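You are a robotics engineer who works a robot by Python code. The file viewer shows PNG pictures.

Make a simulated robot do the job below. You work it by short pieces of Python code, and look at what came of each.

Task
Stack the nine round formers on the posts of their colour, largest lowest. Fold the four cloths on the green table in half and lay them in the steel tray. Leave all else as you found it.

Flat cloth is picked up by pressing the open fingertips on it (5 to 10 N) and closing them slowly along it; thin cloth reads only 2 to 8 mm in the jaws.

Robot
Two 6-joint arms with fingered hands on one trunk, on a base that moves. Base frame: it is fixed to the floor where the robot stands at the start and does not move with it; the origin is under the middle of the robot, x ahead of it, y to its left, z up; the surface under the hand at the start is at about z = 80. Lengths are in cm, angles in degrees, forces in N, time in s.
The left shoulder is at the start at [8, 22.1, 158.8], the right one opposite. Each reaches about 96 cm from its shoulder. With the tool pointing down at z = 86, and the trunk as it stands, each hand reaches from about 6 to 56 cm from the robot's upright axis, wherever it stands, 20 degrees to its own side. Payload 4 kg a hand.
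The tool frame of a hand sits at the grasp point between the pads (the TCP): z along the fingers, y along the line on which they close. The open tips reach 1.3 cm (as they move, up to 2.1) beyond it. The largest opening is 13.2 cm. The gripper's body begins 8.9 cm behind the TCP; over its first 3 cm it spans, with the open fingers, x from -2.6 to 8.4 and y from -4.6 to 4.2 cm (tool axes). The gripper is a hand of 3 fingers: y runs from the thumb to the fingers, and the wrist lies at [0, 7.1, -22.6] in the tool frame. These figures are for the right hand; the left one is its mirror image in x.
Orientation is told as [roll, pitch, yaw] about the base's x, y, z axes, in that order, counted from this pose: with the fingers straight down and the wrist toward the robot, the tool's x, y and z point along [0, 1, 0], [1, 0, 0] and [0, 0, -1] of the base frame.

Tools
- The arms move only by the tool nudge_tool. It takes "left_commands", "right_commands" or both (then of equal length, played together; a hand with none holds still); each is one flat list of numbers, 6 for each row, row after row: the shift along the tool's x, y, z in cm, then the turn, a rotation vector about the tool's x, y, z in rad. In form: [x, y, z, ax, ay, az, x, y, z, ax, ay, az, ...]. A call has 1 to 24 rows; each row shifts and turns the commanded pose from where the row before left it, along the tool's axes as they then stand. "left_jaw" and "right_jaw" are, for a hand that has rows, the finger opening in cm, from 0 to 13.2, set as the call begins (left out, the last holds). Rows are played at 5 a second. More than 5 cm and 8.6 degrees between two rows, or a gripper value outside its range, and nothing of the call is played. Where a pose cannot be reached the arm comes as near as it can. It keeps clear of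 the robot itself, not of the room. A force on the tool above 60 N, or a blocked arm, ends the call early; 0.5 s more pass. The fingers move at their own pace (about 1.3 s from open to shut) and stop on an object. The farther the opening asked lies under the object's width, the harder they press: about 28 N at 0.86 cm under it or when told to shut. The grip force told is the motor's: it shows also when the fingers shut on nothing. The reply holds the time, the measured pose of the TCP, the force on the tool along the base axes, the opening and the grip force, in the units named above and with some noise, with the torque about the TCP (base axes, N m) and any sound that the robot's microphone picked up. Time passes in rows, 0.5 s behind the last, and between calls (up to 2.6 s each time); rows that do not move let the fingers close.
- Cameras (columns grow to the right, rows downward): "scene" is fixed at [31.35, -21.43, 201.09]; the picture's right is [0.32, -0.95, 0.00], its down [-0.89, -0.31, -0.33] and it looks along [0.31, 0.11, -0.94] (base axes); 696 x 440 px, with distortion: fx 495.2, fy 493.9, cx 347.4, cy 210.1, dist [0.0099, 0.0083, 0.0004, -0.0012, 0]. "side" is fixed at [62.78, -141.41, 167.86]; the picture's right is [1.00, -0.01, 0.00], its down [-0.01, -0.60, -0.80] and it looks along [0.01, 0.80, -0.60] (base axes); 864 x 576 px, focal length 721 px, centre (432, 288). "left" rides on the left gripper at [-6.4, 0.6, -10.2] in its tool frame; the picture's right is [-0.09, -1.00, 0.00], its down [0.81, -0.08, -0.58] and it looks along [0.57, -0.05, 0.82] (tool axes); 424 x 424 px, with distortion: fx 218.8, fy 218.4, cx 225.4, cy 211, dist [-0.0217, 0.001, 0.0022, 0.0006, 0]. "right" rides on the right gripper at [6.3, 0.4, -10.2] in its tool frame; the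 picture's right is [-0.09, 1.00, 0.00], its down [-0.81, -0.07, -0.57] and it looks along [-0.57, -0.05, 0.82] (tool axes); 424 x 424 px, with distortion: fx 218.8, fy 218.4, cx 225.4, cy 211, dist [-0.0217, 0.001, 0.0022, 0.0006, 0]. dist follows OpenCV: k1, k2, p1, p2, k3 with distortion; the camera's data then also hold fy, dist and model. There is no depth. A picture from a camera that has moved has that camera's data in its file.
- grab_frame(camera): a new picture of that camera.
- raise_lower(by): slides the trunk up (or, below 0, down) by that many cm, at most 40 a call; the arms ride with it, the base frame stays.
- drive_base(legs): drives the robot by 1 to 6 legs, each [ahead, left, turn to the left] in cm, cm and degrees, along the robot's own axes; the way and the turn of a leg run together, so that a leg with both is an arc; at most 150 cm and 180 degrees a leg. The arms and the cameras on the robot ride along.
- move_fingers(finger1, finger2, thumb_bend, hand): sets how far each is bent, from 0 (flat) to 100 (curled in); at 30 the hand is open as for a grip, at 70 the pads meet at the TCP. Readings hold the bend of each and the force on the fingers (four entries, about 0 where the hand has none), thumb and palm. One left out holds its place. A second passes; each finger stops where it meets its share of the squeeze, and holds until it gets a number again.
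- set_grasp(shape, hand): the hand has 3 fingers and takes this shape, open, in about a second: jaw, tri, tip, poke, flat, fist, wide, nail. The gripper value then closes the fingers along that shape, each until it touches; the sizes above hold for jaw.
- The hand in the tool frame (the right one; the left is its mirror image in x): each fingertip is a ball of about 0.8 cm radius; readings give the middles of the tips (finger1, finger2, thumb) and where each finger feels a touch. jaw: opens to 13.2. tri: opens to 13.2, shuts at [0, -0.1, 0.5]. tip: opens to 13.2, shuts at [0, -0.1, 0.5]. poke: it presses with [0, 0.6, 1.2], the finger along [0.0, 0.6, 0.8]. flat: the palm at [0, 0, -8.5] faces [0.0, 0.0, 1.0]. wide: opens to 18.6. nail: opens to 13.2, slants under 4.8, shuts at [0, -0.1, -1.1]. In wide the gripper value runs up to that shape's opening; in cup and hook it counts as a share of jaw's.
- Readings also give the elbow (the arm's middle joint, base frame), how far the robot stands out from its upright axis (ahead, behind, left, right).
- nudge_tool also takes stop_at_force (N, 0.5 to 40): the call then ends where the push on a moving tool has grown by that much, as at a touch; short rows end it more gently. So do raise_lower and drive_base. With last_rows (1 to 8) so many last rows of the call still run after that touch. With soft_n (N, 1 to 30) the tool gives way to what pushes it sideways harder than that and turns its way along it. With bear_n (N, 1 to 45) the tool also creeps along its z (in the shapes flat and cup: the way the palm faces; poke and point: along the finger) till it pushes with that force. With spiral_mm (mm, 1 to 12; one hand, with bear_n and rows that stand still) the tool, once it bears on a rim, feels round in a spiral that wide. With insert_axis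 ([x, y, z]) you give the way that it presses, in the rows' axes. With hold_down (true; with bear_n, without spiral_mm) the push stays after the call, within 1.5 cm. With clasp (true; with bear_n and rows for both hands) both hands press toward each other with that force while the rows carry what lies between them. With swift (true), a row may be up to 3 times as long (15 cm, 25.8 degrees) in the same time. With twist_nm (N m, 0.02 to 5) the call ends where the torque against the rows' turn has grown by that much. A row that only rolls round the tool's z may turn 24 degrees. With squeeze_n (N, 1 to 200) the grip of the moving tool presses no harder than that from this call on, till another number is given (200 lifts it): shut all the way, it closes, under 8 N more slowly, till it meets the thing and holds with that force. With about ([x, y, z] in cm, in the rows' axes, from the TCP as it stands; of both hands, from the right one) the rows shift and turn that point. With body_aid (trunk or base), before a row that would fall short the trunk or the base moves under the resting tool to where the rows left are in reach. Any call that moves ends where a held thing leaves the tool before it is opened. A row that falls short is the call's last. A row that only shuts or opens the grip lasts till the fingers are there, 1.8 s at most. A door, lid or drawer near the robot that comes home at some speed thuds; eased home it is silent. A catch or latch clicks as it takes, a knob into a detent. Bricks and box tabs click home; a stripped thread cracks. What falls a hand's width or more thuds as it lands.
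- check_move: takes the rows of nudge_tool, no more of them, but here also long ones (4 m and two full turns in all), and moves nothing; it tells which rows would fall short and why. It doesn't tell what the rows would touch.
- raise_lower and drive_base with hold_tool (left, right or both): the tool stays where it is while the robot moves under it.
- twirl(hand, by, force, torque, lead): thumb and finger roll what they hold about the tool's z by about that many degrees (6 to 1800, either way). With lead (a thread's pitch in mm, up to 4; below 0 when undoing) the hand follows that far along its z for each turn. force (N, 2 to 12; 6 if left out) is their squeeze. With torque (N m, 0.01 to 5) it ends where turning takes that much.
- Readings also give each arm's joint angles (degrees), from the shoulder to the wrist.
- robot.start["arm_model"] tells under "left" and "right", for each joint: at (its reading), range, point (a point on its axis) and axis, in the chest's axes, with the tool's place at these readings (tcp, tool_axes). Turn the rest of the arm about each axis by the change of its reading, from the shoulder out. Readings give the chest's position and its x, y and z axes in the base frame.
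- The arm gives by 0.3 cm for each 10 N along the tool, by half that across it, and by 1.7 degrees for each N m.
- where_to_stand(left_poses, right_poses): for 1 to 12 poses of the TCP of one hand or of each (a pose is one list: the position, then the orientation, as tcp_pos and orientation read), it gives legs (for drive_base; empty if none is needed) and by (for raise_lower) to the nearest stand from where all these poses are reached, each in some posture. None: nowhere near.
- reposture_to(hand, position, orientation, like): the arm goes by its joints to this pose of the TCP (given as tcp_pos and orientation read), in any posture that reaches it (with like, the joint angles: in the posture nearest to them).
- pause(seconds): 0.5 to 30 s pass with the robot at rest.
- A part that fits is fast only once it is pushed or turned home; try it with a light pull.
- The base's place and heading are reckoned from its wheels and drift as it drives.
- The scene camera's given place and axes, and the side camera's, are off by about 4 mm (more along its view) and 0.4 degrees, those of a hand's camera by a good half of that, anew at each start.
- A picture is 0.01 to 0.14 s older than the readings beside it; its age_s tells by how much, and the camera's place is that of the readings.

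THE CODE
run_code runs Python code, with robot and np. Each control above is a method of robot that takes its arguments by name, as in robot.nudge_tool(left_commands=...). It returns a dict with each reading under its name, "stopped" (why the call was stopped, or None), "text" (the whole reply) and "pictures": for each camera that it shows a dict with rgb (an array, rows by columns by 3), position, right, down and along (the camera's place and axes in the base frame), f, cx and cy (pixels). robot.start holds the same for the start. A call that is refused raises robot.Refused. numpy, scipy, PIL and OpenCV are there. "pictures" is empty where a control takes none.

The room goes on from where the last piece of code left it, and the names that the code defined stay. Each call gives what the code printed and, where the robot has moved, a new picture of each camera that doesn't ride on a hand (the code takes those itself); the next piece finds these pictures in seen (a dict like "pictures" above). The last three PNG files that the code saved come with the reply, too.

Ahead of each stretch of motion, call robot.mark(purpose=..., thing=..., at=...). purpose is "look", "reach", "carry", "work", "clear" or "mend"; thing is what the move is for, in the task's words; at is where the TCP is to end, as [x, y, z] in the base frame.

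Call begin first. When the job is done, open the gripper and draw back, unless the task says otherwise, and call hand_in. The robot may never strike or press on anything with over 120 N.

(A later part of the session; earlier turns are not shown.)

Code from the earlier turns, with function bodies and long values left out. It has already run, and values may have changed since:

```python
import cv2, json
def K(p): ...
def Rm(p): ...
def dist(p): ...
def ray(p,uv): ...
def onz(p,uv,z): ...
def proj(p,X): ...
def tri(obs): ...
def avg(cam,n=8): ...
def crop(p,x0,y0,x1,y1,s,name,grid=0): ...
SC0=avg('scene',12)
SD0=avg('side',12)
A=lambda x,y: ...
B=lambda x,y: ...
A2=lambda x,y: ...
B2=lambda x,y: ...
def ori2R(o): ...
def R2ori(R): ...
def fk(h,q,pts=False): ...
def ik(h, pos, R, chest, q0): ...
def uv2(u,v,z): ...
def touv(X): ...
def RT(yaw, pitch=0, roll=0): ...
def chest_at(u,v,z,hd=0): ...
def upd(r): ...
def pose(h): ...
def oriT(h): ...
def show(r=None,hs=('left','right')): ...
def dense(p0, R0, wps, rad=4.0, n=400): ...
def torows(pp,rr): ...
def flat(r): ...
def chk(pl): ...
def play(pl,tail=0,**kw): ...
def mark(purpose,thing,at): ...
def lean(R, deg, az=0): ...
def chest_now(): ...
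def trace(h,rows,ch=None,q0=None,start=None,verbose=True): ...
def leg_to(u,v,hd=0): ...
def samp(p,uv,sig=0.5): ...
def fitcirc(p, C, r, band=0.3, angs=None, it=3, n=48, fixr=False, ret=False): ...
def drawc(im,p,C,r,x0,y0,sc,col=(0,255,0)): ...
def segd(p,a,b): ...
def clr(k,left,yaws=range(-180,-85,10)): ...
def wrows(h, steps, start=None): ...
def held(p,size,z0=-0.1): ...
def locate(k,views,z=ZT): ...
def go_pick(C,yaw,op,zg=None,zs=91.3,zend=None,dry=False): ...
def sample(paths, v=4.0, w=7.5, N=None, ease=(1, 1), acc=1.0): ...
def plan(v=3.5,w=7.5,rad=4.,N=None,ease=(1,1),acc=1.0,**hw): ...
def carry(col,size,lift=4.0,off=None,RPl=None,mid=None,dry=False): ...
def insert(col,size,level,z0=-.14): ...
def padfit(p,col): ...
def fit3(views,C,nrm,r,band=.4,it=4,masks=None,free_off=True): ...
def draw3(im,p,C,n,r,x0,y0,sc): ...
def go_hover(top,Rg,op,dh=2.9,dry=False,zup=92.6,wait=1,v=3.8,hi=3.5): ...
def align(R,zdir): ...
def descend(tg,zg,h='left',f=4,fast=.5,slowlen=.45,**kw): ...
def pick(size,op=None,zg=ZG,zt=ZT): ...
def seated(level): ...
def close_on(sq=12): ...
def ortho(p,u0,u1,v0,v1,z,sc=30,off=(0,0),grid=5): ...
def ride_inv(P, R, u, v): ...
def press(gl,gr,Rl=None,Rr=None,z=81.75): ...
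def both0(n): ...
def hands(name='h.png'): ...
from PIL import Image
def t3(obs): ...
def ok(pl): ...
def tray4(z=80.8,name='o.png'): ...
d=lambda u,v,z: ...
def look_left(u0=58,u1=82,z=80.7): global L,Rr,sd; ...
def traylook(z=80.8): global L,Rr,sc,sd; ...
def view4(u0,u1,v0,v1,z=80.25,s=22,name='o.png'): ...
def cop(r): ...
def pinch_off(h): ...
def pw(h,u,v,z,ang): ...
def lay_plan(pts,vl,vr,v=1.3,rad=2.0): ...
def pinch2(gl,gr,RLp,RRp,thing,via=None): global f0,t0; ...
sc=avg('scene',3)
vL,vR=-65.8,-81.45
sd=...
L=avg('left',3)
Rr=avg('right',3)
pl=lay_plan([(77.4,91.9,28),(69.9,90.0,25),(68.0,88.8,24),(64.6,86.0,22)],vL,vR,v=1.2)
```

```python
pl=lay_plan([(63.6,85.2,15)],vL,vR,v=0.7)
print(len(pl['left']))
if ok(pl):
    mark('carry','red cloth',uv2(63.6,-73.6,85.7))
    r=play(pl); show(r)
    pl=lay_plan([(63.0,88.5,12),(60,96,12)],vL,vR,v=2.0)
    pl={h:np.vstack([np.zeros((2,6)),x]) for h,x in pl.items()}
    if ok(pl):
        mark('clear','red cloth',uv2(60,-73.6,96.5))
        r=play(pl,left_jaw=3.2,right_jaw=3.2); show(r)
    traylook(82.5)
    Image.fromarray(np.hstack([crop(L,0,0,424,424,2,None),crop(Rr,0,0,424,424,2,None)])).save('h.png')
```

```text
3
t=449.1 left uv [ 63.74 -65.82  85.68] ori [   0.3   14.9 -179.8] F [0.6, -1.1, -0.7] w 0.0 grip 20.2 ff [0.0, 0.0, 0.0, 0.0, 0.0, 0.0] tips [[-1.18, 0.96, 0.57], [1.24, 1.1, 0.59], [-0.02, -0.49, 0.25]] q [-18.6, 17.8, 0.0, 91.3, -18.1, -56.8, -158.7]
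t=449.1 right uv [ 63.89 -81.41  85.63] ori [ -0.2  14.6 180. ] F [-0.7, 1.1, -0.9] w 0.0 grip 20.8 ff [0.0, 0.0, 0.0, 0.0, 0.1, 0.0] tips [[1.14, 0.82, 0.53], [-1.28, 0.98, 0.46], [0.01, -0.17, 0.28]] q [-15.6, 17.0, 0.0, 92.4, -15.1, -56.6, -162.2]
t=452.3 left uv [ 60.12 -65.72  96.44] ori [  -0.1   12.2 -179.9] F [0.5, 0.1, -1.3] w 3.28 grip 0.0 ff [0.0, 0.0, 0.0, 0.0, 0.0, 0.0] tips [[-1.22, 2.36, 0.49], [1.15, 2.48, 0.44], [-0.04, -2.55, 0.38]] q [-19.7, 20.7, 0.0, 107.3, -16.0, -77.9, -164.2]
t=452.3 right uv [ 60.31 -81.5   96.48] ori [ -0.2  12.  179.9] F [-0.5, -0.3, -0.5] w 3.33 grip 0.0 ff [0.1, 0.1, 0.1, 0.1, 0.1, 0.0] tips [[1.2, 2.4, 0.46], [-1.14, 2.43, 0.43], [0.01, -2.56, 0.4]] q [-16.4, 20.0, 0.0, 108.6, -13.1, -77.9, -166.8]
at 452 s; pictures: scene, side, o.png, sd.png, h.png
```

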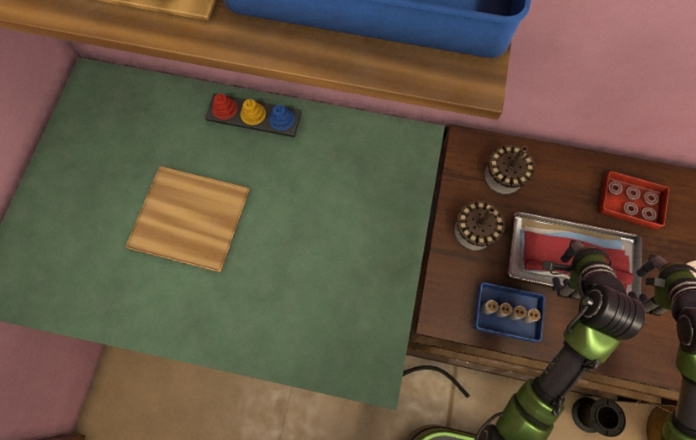

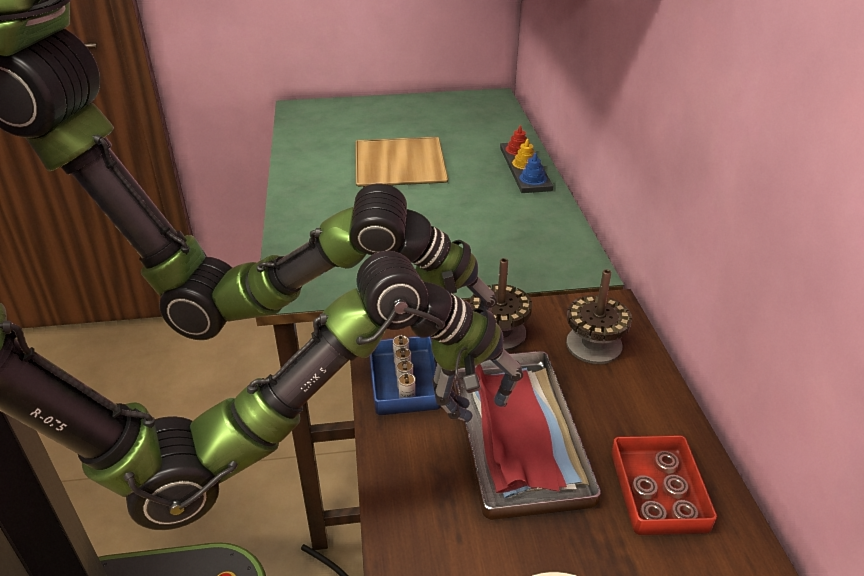

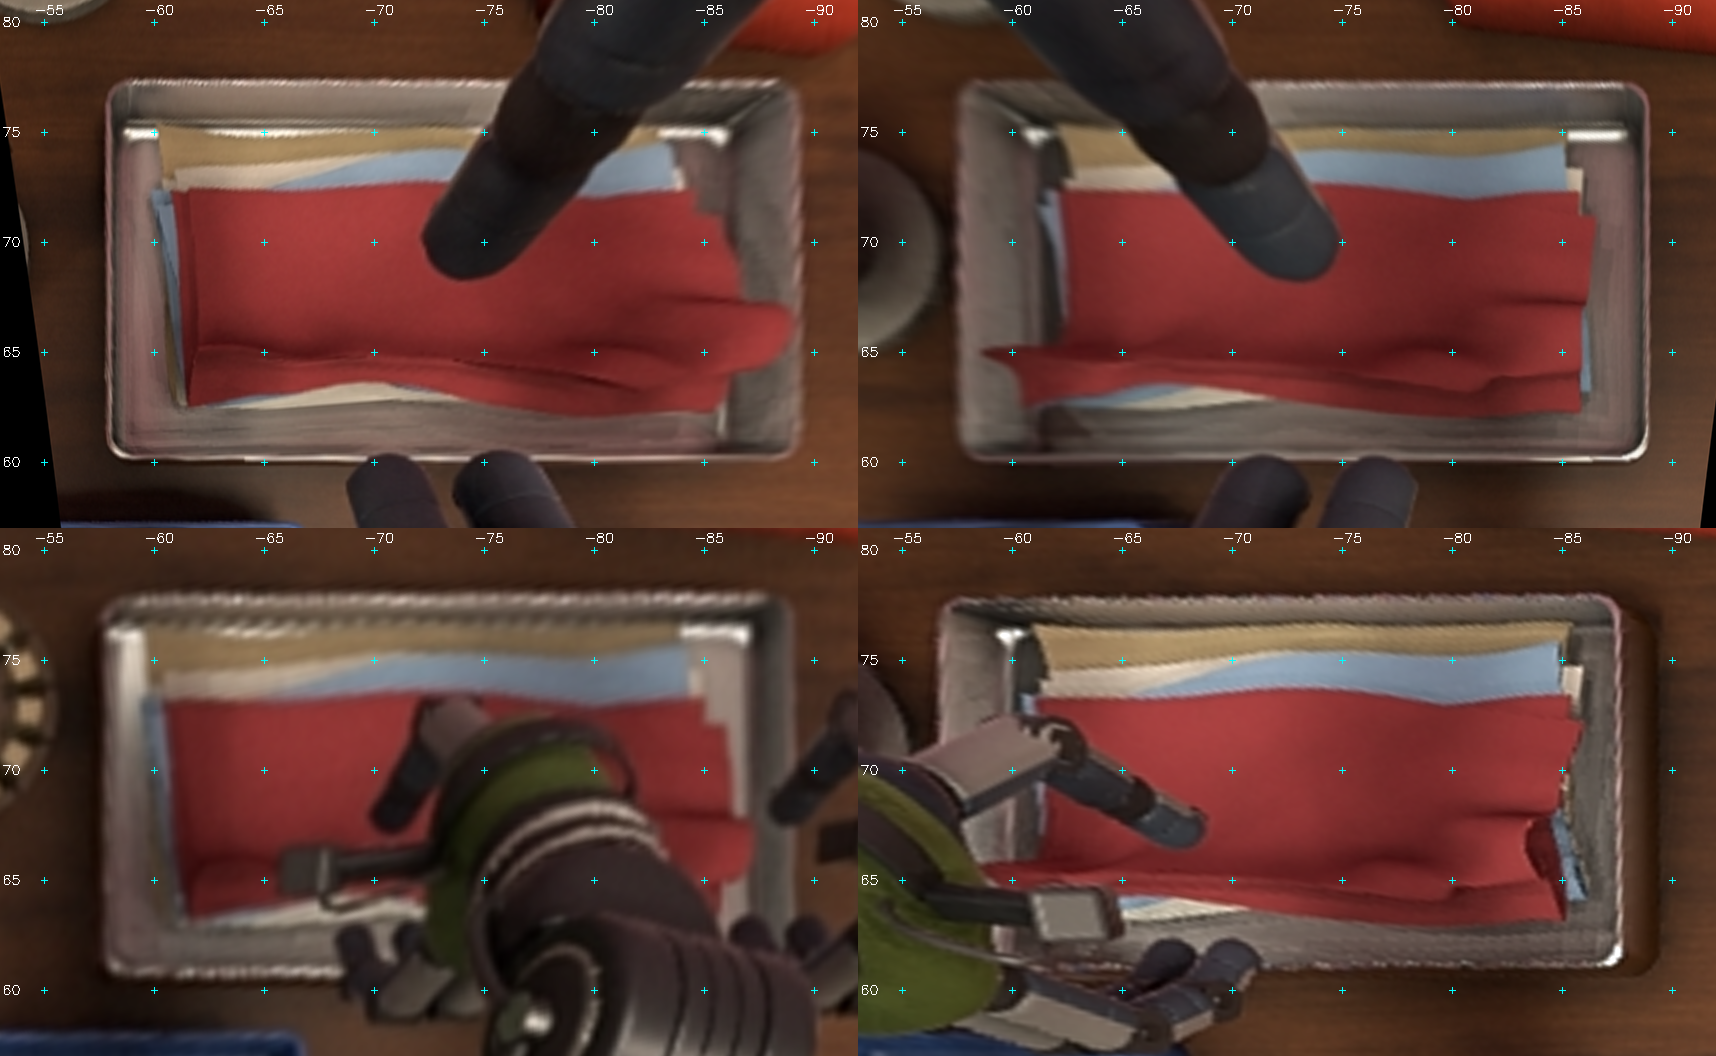

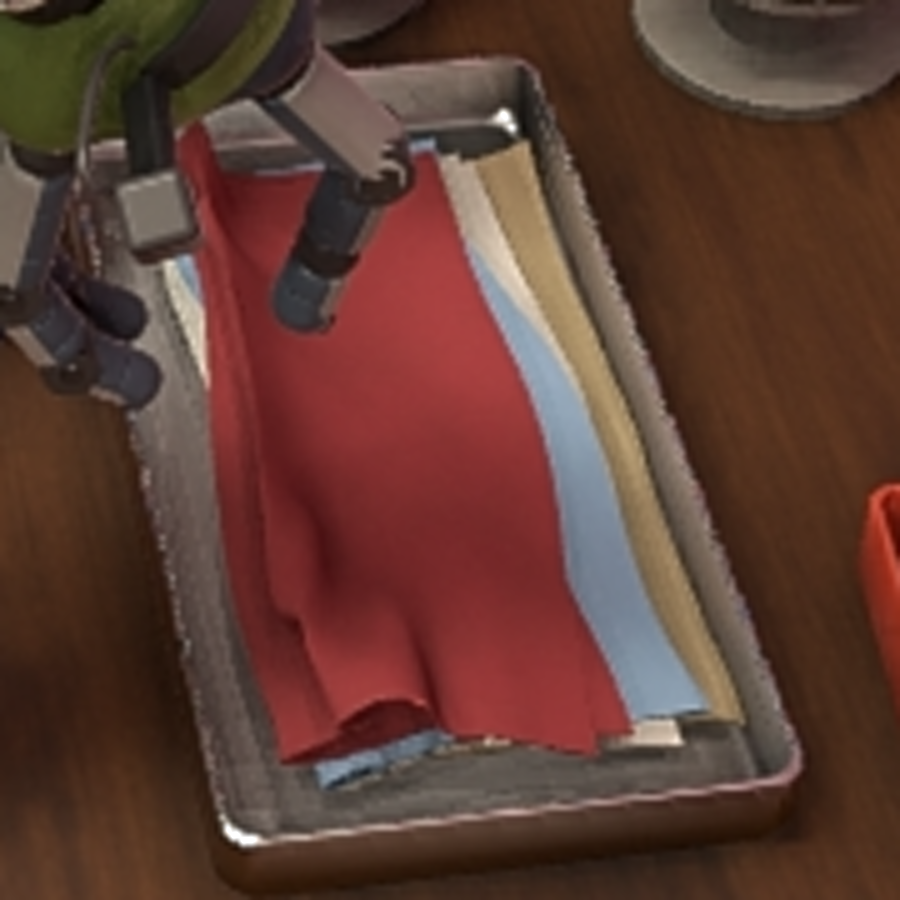

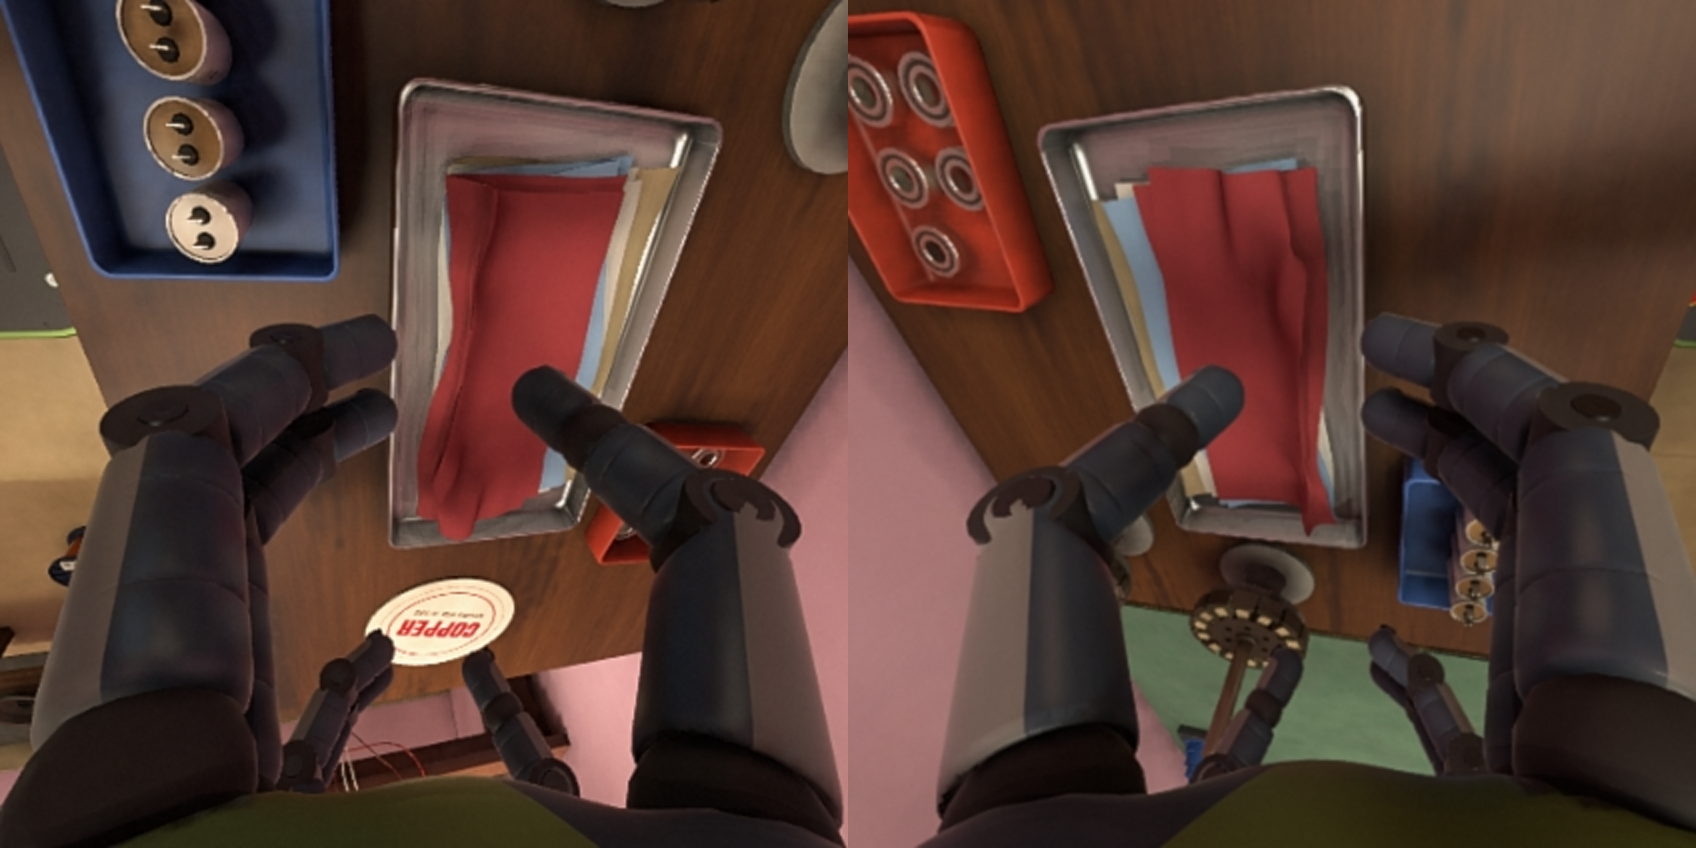

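```python
L=avg('left',5); Rr=avg('right',5); sd=avg('side',5)
crop(L,195,60,345,290,5,'l.png',grid=20); crop(Rr,110,60,260,290,5,'r.png',grid=20); crop(sd,460,350,600,510,6,'sd.png',grid=20)
```

```text
at 452 s; pictures: l.png, r.png, sd.png
```

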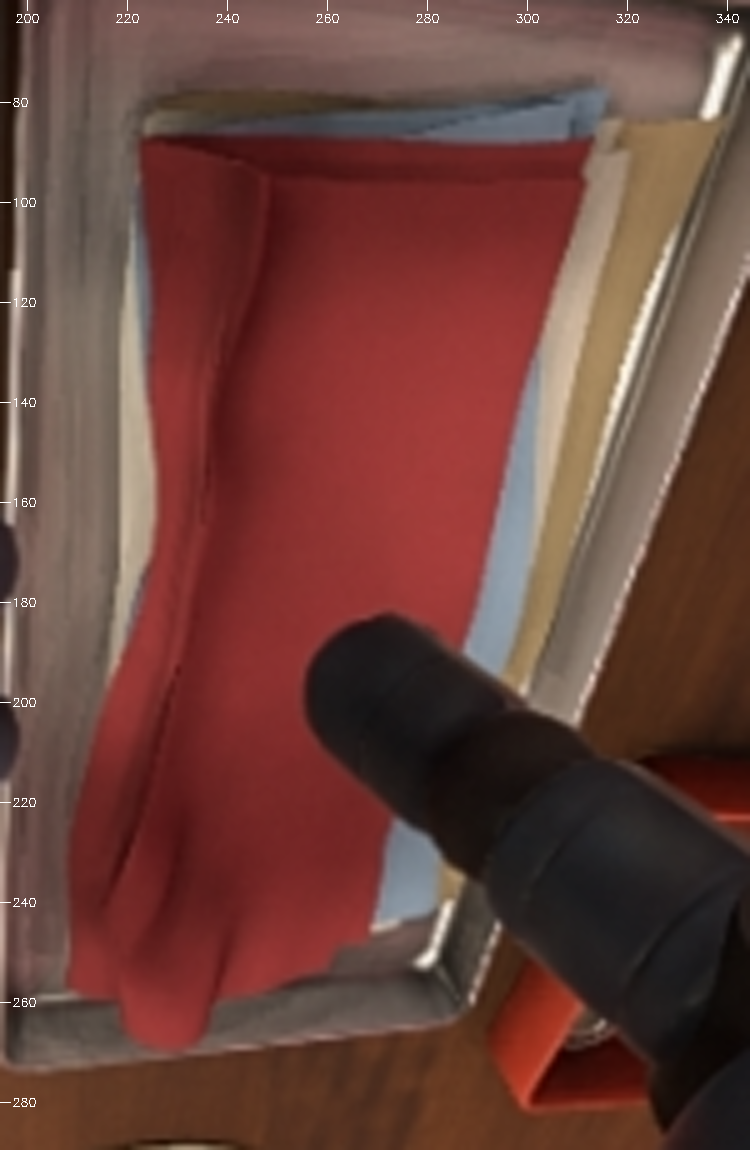

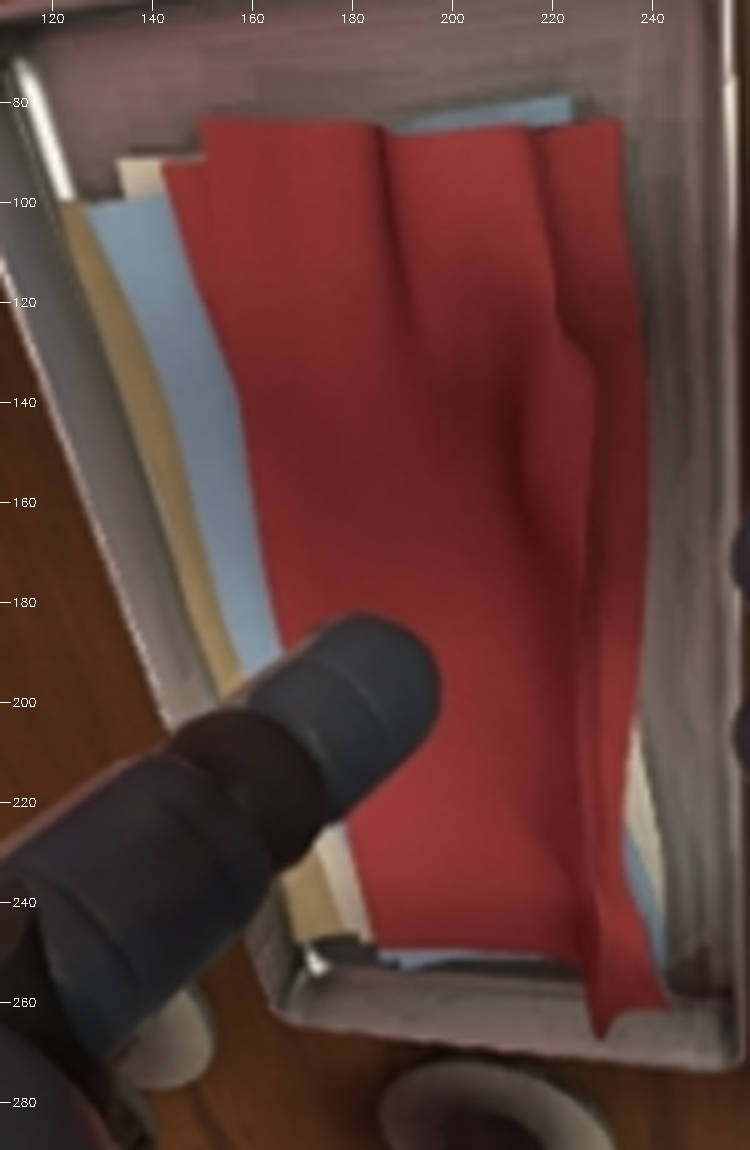

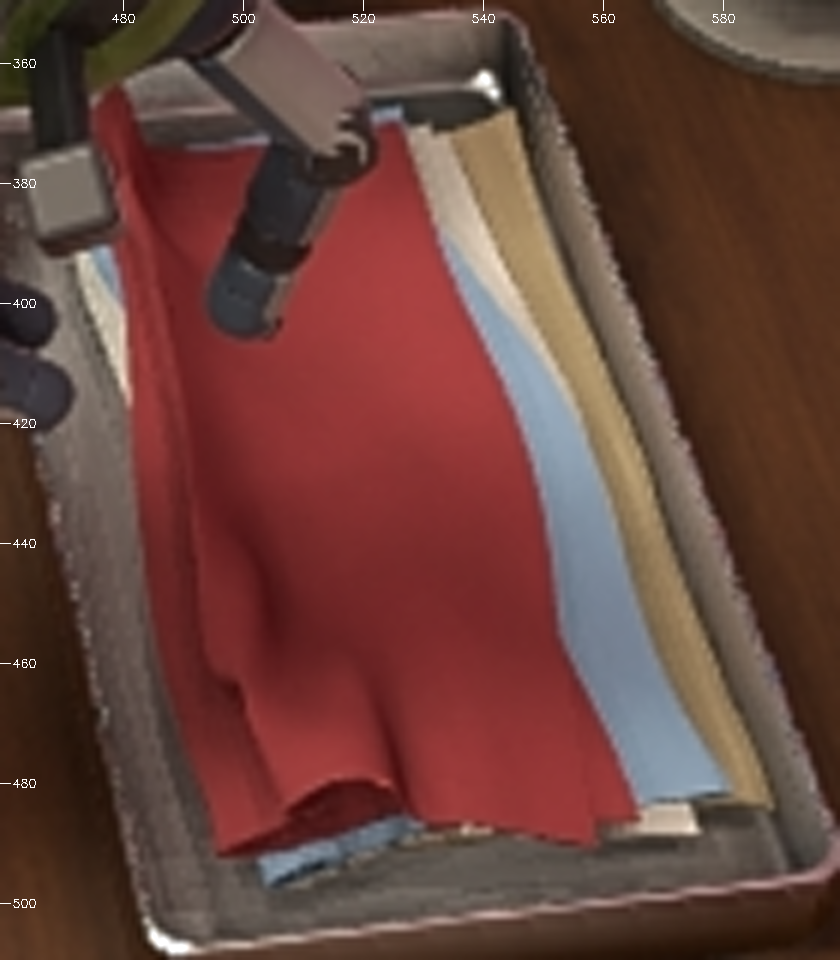

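```python
for n,a,b in [('L peak',(247,94),(230,267)),('L fold',(223,87.5),(243,261)),('L top corner',(311,95.5),(184,248)),
              ('R fold',(208,257),(233.5,83.5)),('R hump',(228,269.5),(203,85)),('R top corner',(260,252),(150,83.5)),('R low corner',(268.5,248),(142,92))]:
    print(n,t3([(L,a),(Rr,b)]))
```

```text
L peak (array([ 64.2, -61.7,  84.9]), [array([-0.8, -0.1]), array([-0.5,  0.1])])
L fold (array([ 62.4, -61.5,  83.3]), [array([0.1, 0. ]), array([0., 0.])])
L top corner (array([ 72.8, -61.7,  81.8]), [array([0.5, 0.1]), array([ 0.3, -0.1])])
R fold (array([ 62.3, -85.8,  82.1]), [array([-0.1, -0. ]), array([-0.2,  0. ])])
R hump (array([ 64.9, -86.1,  84.7]), [array([-1.6, -0.2]), array([-2.7,  0.4])])
R top corner (array([ 71.7, -86.5,  81.5]), [array([-0.2, -0. ]), array([-0.3,  0.1])])
R low corner (array([ 73. , -85.7,  81.4]), [array([-0.6, -0.2]), array([-1. ,  0.2])])
at 452 s; pictures: none, as the robot has not moved
```

```python
pl=lay_plan([(70.8,88.0,12),(70.4,85.3,12),(67.6,84.95,12),(64.8,84.75,12)],-65.6,-81.8,v=1.5,rad=1.2)
pl2n=None
print(len(pl['left']))
if ok(pl):
    mark('work','red cloth',uv2(64.9,-73.7,85.2))
    r=play(pl); show(r)
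    hands('h.png')
    sd=avg('side',3); crop(sd,440,340,620,520,5,'sd0.png')
    pl=lay_plan([(64.6,88.5,12),(55,100,15)],-65.6,-81.8,v=2.0,rad=2.5)
    if not r['stopped'] and ok(pl):
        mark('clear','red cloth',uv2(55,-73.7,100.5))
        r=play(pl); show(r)
        L=avg('left',3); Rr=avg('right',3); sd=avg('side',3); sc=avg('scene',3); tray4(82.5,'o.png')
        a=crop(sd,440,340,620,520,5,None); b=np.array(Image.open('sd0.png')); Image.fromarray(np.hstack([b,a])).save('sd.png')
```

```text
16
t=456.0 left uv [ 64.67 -65.66  85.14] ori [  -0.1   11.9 -179.8] F [1.0, 0.3, -0.6] w 3.28 grip 0.0 ff [0.0, 0.1, 0.1, 0.0, 0.0, 0.0] tips [[-1.22, 2.36, 0.49], [1.15, 2.48, 0.44], [-0.04, -2.55, 0.38]] q [-17.9, 20.6, 0.0, 87.2, -16.7, -58.3, -159.8]
t=456.0 right uv [ 64.64 -81.78  85.15] ori [  0.2  12.1 180. ] F [0.0, -0.7, 0.0] w 3.33 grip 0.1 ff [0.0, 0.0, 0.1, 0.1, 0.0, 0.0] tips [[1.2, 2.4, 0.46], [-1.14, 2.43, 0.43], [0.01, -2.56, 0.4]] q [-14.9, 19.3, 0.0, 89.2, -14.1, -57.9, -163.3]
t=458.7 left uv [ 54.82 -65.51 100.38] ori [ -0.1  15.  179.5] F [1.3, 0.3, -1.2] w 3.28 grip 0.0 ff [0.1, 0.0, 0.0, 0.0, 0.1, 0.0] tips [[-1.22, 2.36, 0.49], [1.15, 2.48, 0.44], [-0.04, -2.55, 0.38]] q [-22.3, 16.3, 0.0, 121.1, -17.9, -84.5, -165.4]
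t=458.7 right uv [ 54.75 -81.83 100.35] ori [  0.   14.9 180. ] F [-0.9, -0.4, -0.5] w 3.33 grip 0.0 ff [0.0, 0.1, 0.0, 0.0, 0.1, 0.0] tips [[1.2, 2.4, 0.46], [-1.14, 2.43, 0.43], [0.01, -2.56, 0.4]] q [-18.8, 15.1, 0.0, 122.8, -15.4, -84.6, -167.4]
at 459 s; pictures: scene, side, sd0.png, o.png, sd.png
```

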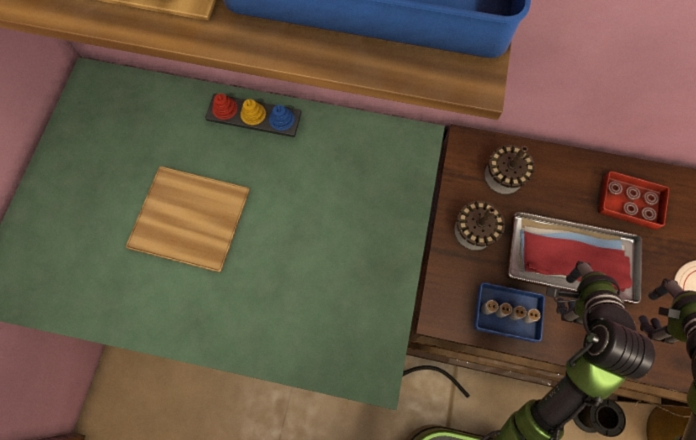

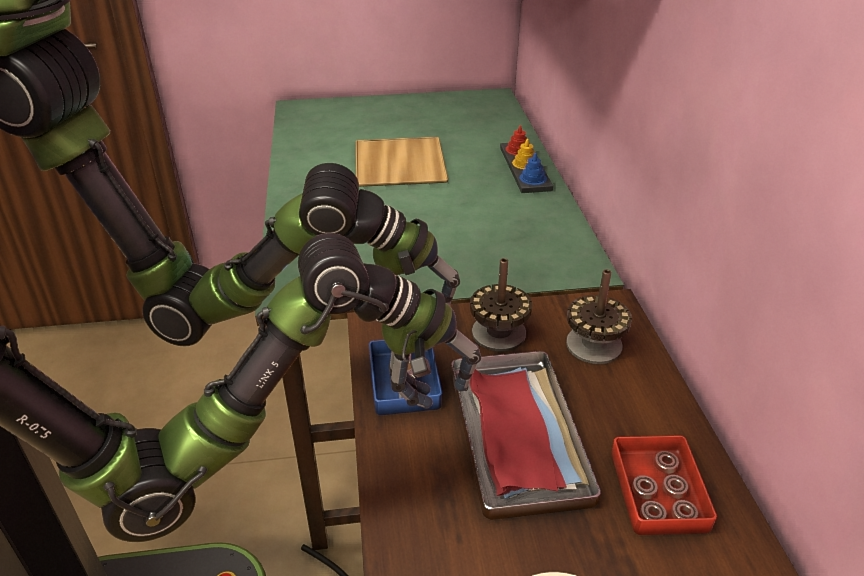

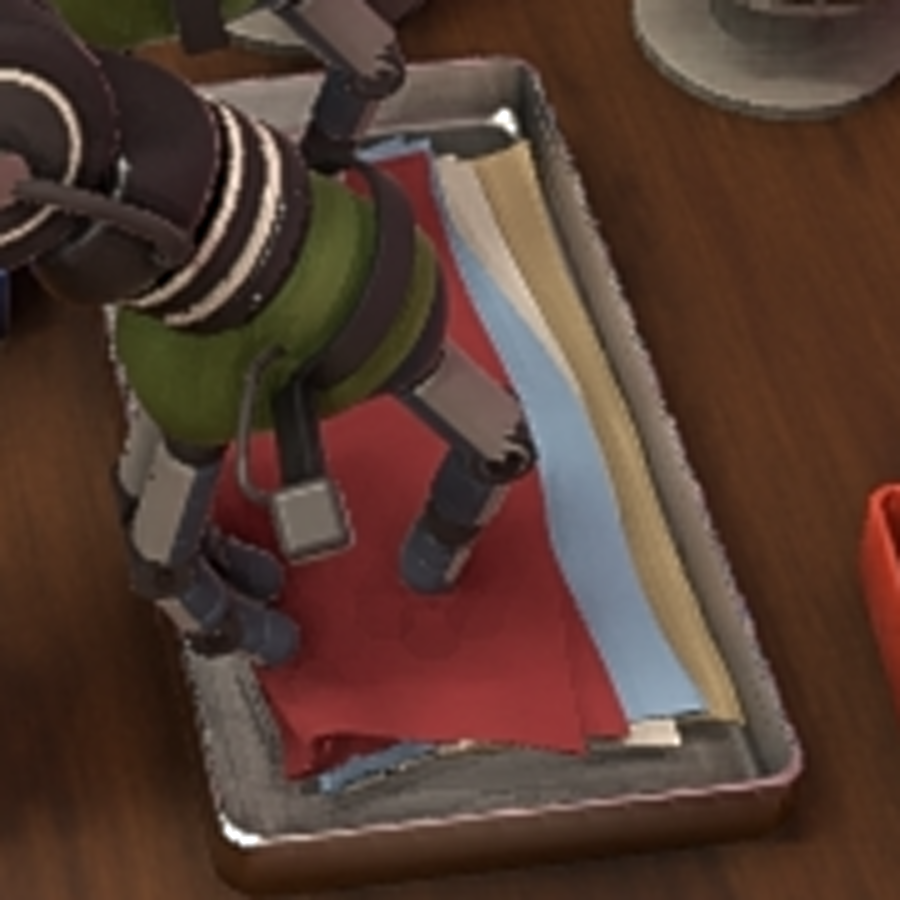

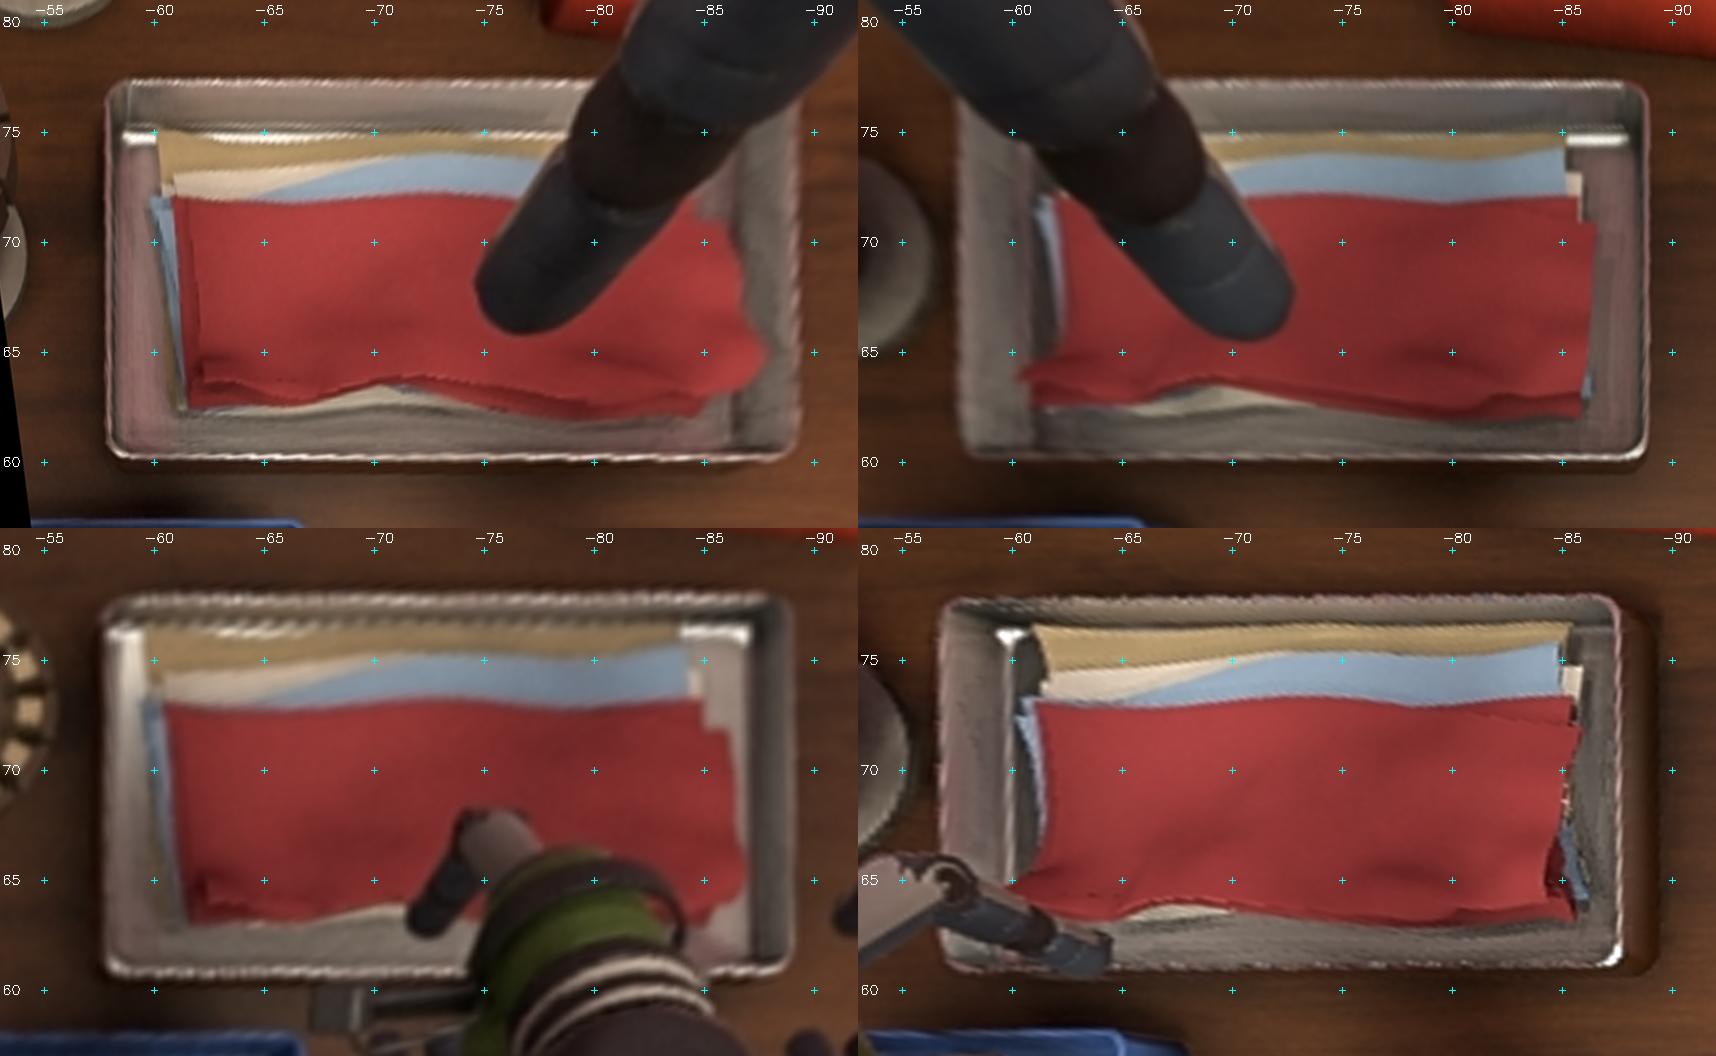

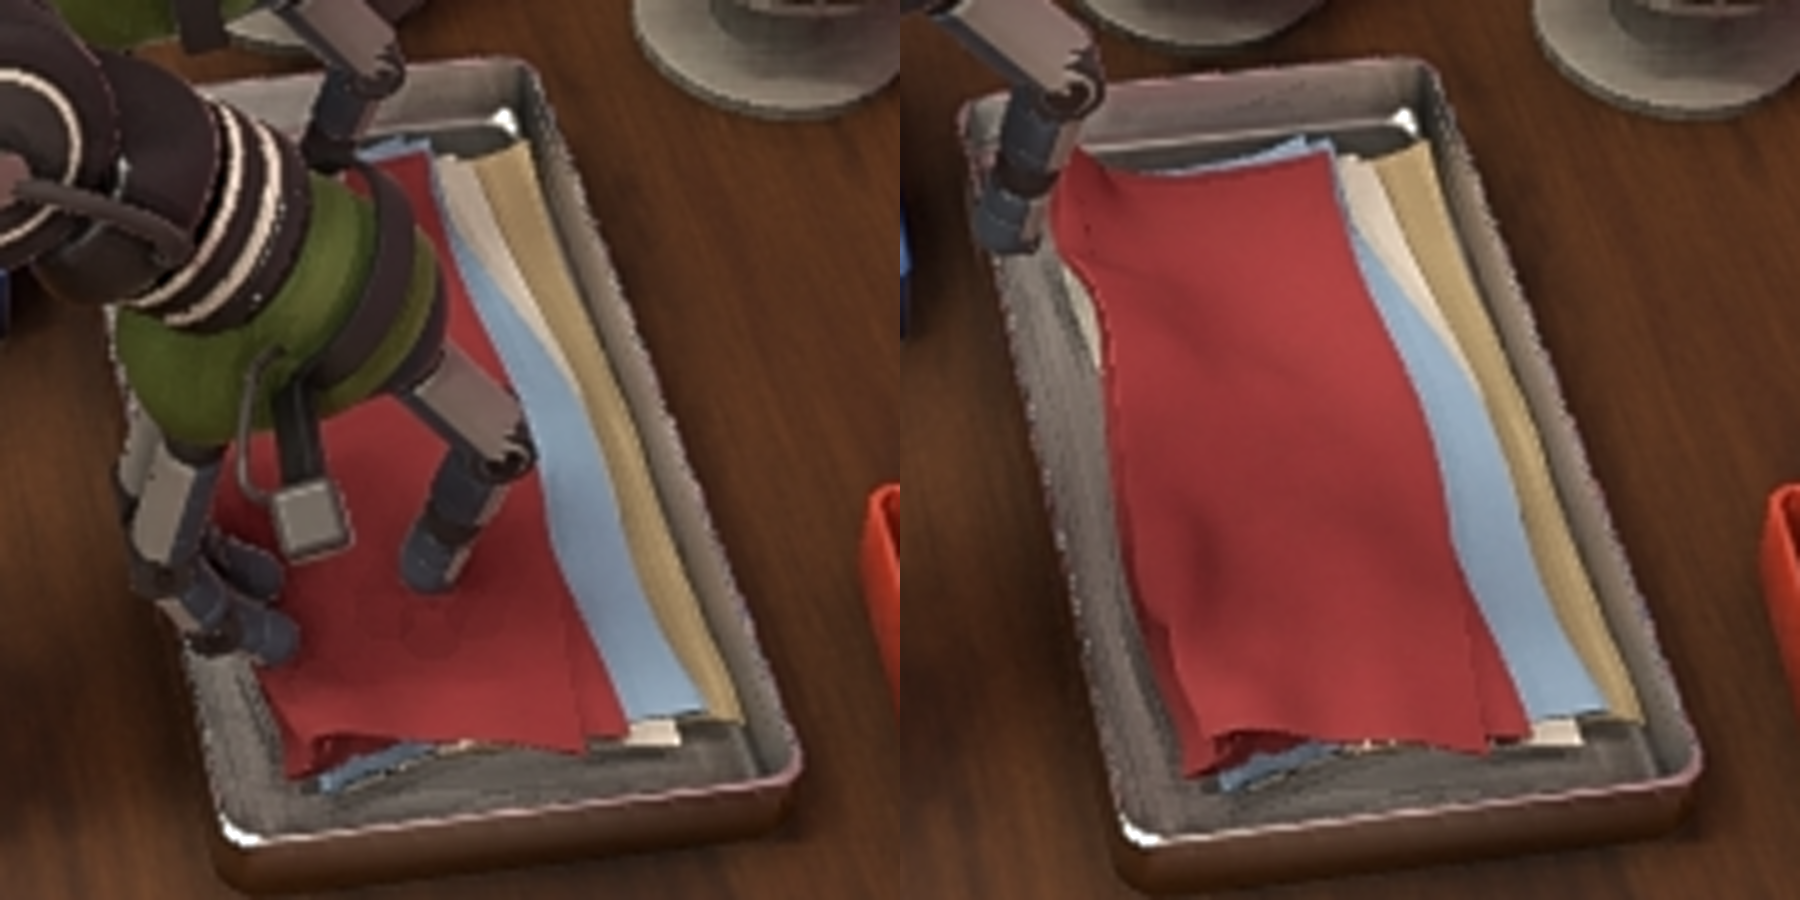

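```python
sc=avg('scene',6); sd=avg('side',6)
def rgb(p): return p['rgb'] if isinstance(p,dict) else p
Image.fromarray(np.vstack([np.hstack([rgb(SC0),sc['rgb']]),cv2.resize(np.hstack([rgb(SD0),sd['rgb']]),(1392,464),interpolation=cv2.INTER_AREA)])).save('cmp.png')
a=crop(sd,490,115,570,200,9,None); b=crop(sc,195,80,315,145,8,None)
H=max(a.shape[0],b.shape[0]); pad=lambda x:np.vstack([x,np.zeros((H-x.shape[0],x.shape[1],3),np.uint8)])
Image.fromarray(np.hstack([pad(a),pad(b)])).save('st.png')
bl=(0.5*rgb(SC0).astype(float)+0.5*sc['rgb']).astype(np.uint8)
Image.fromarray(cv2.resize(bl,None,fx=2,fy=2,interpolation=cv2.INTER_CUBIC)).save('bl.png')
```

```text
at 459 s; pictures: cmp.png, st.png, bl.png
```

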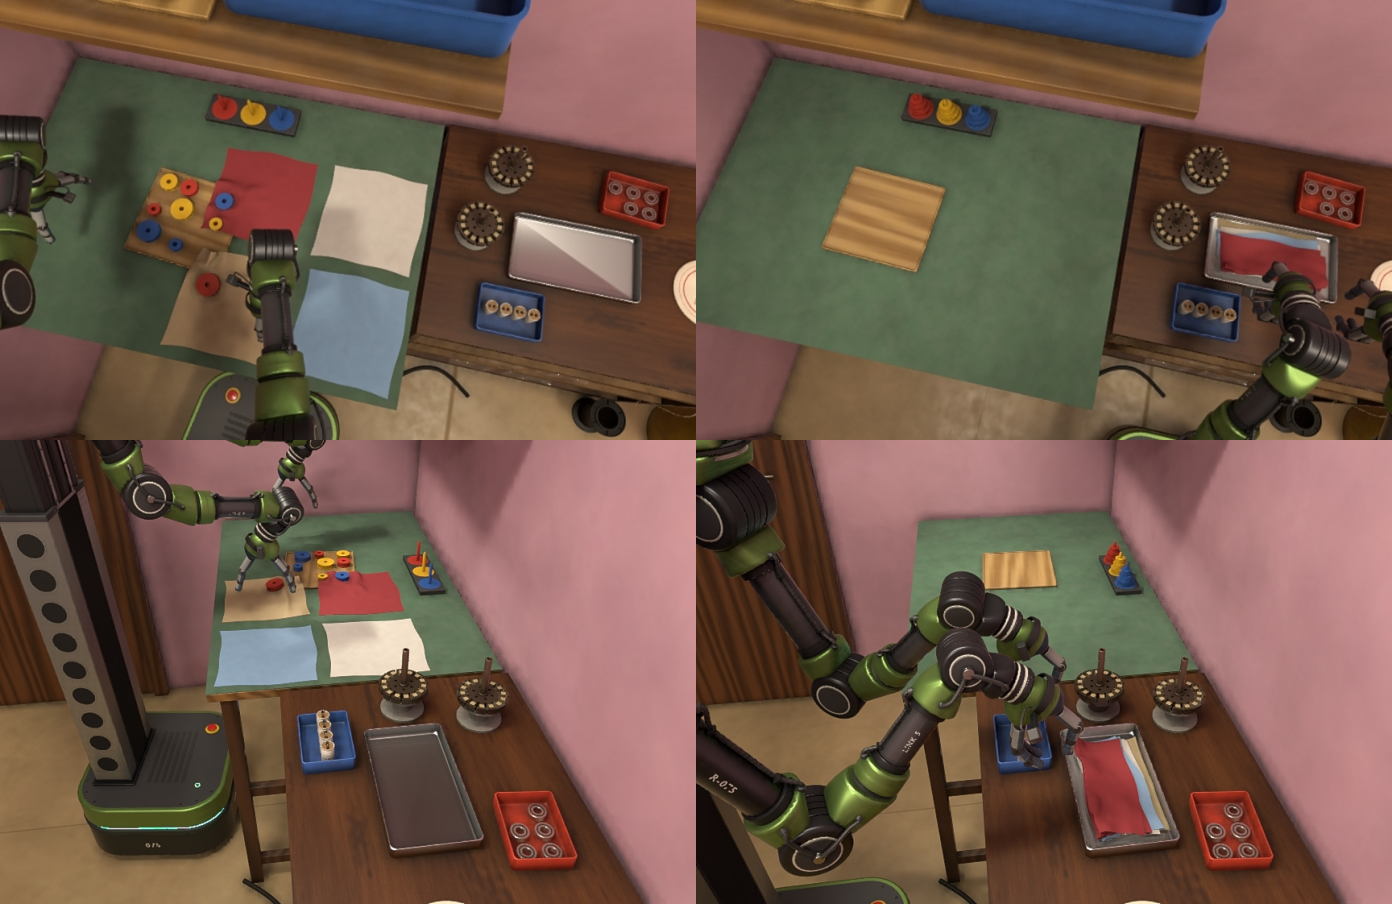

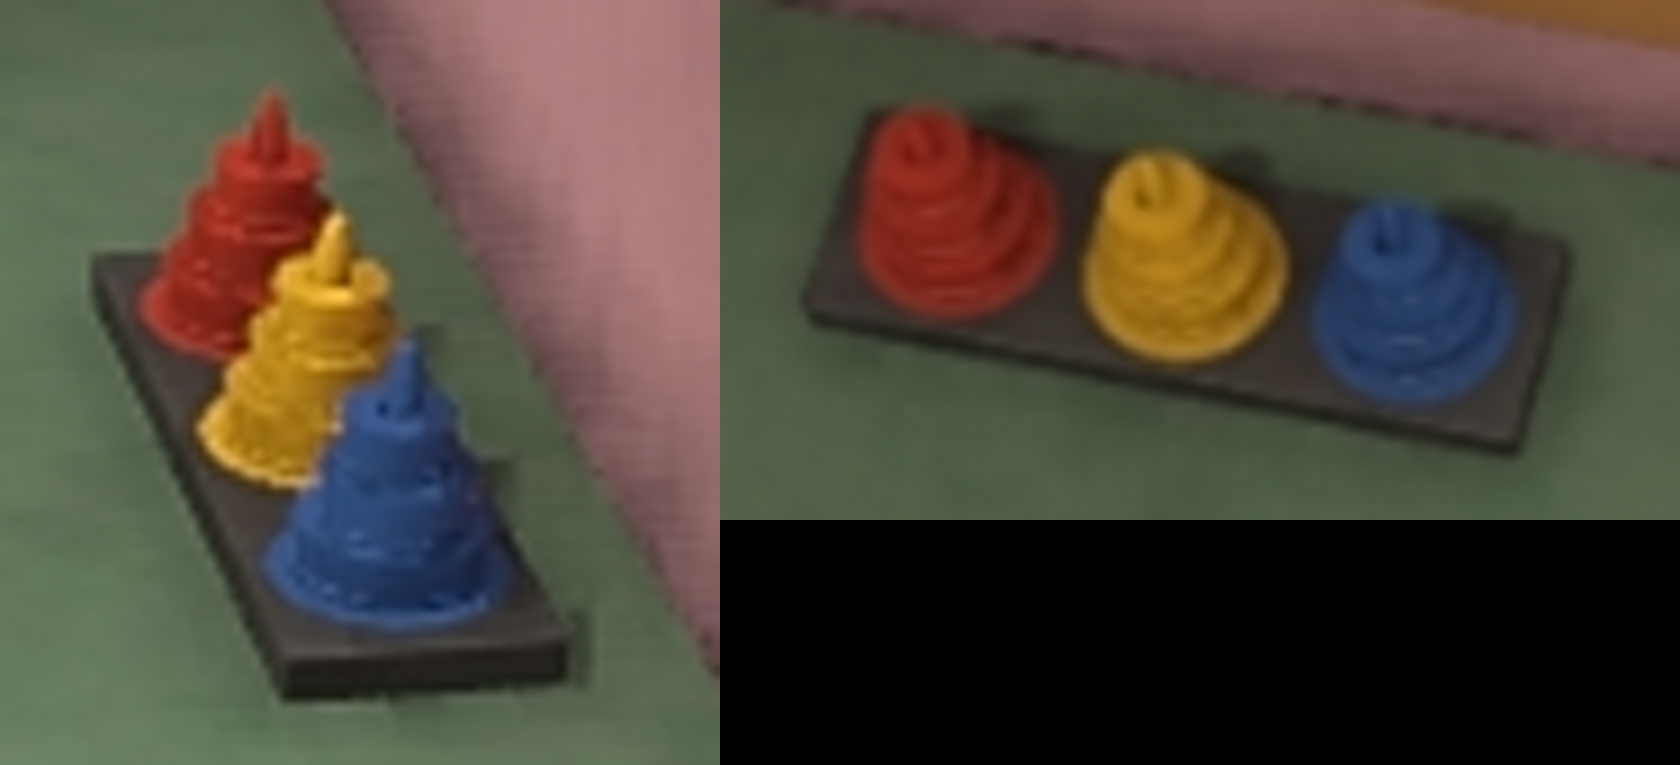

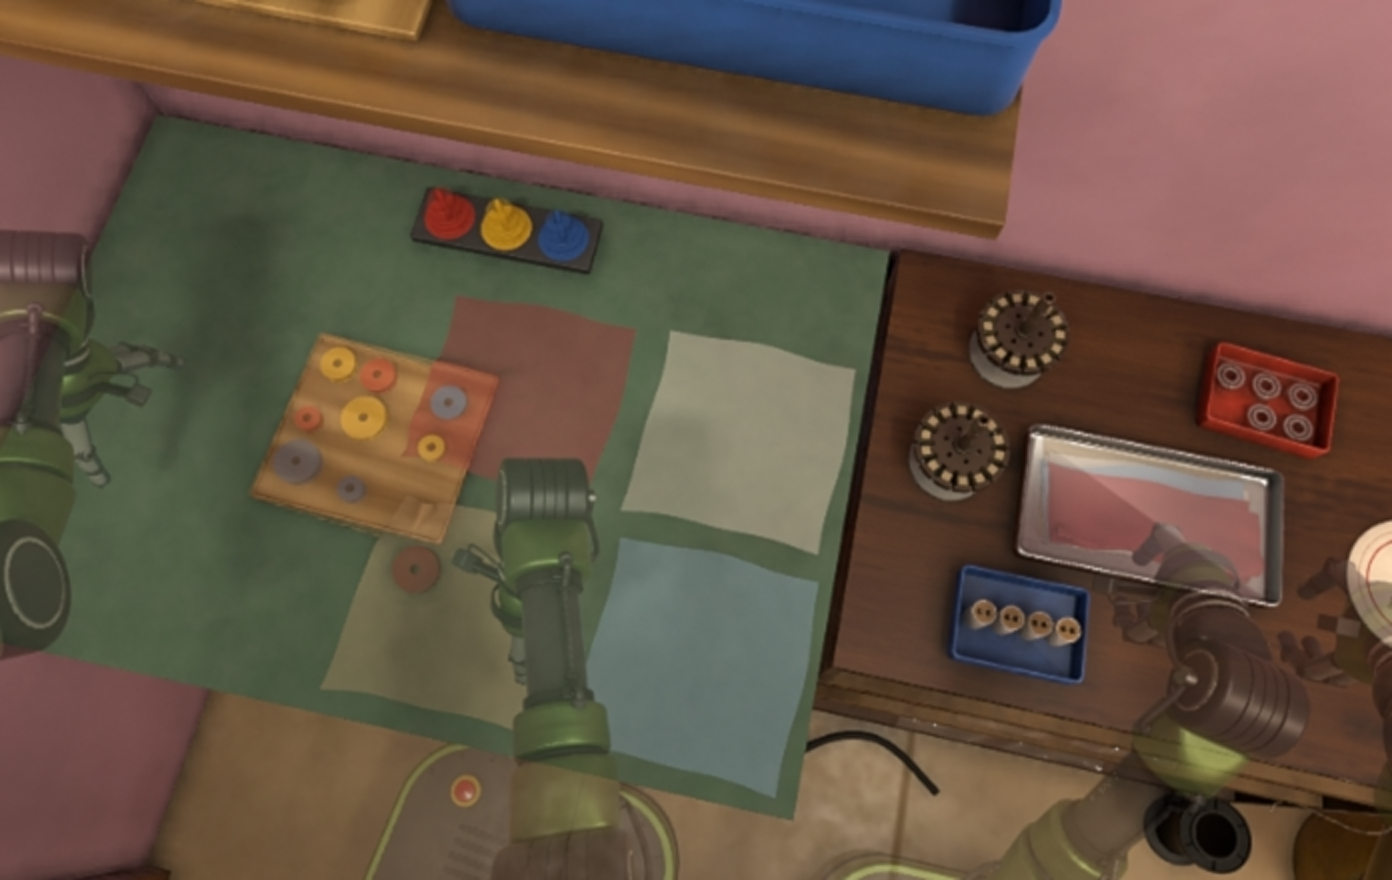

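Request:
hand_in()

```text
Handed in.
```

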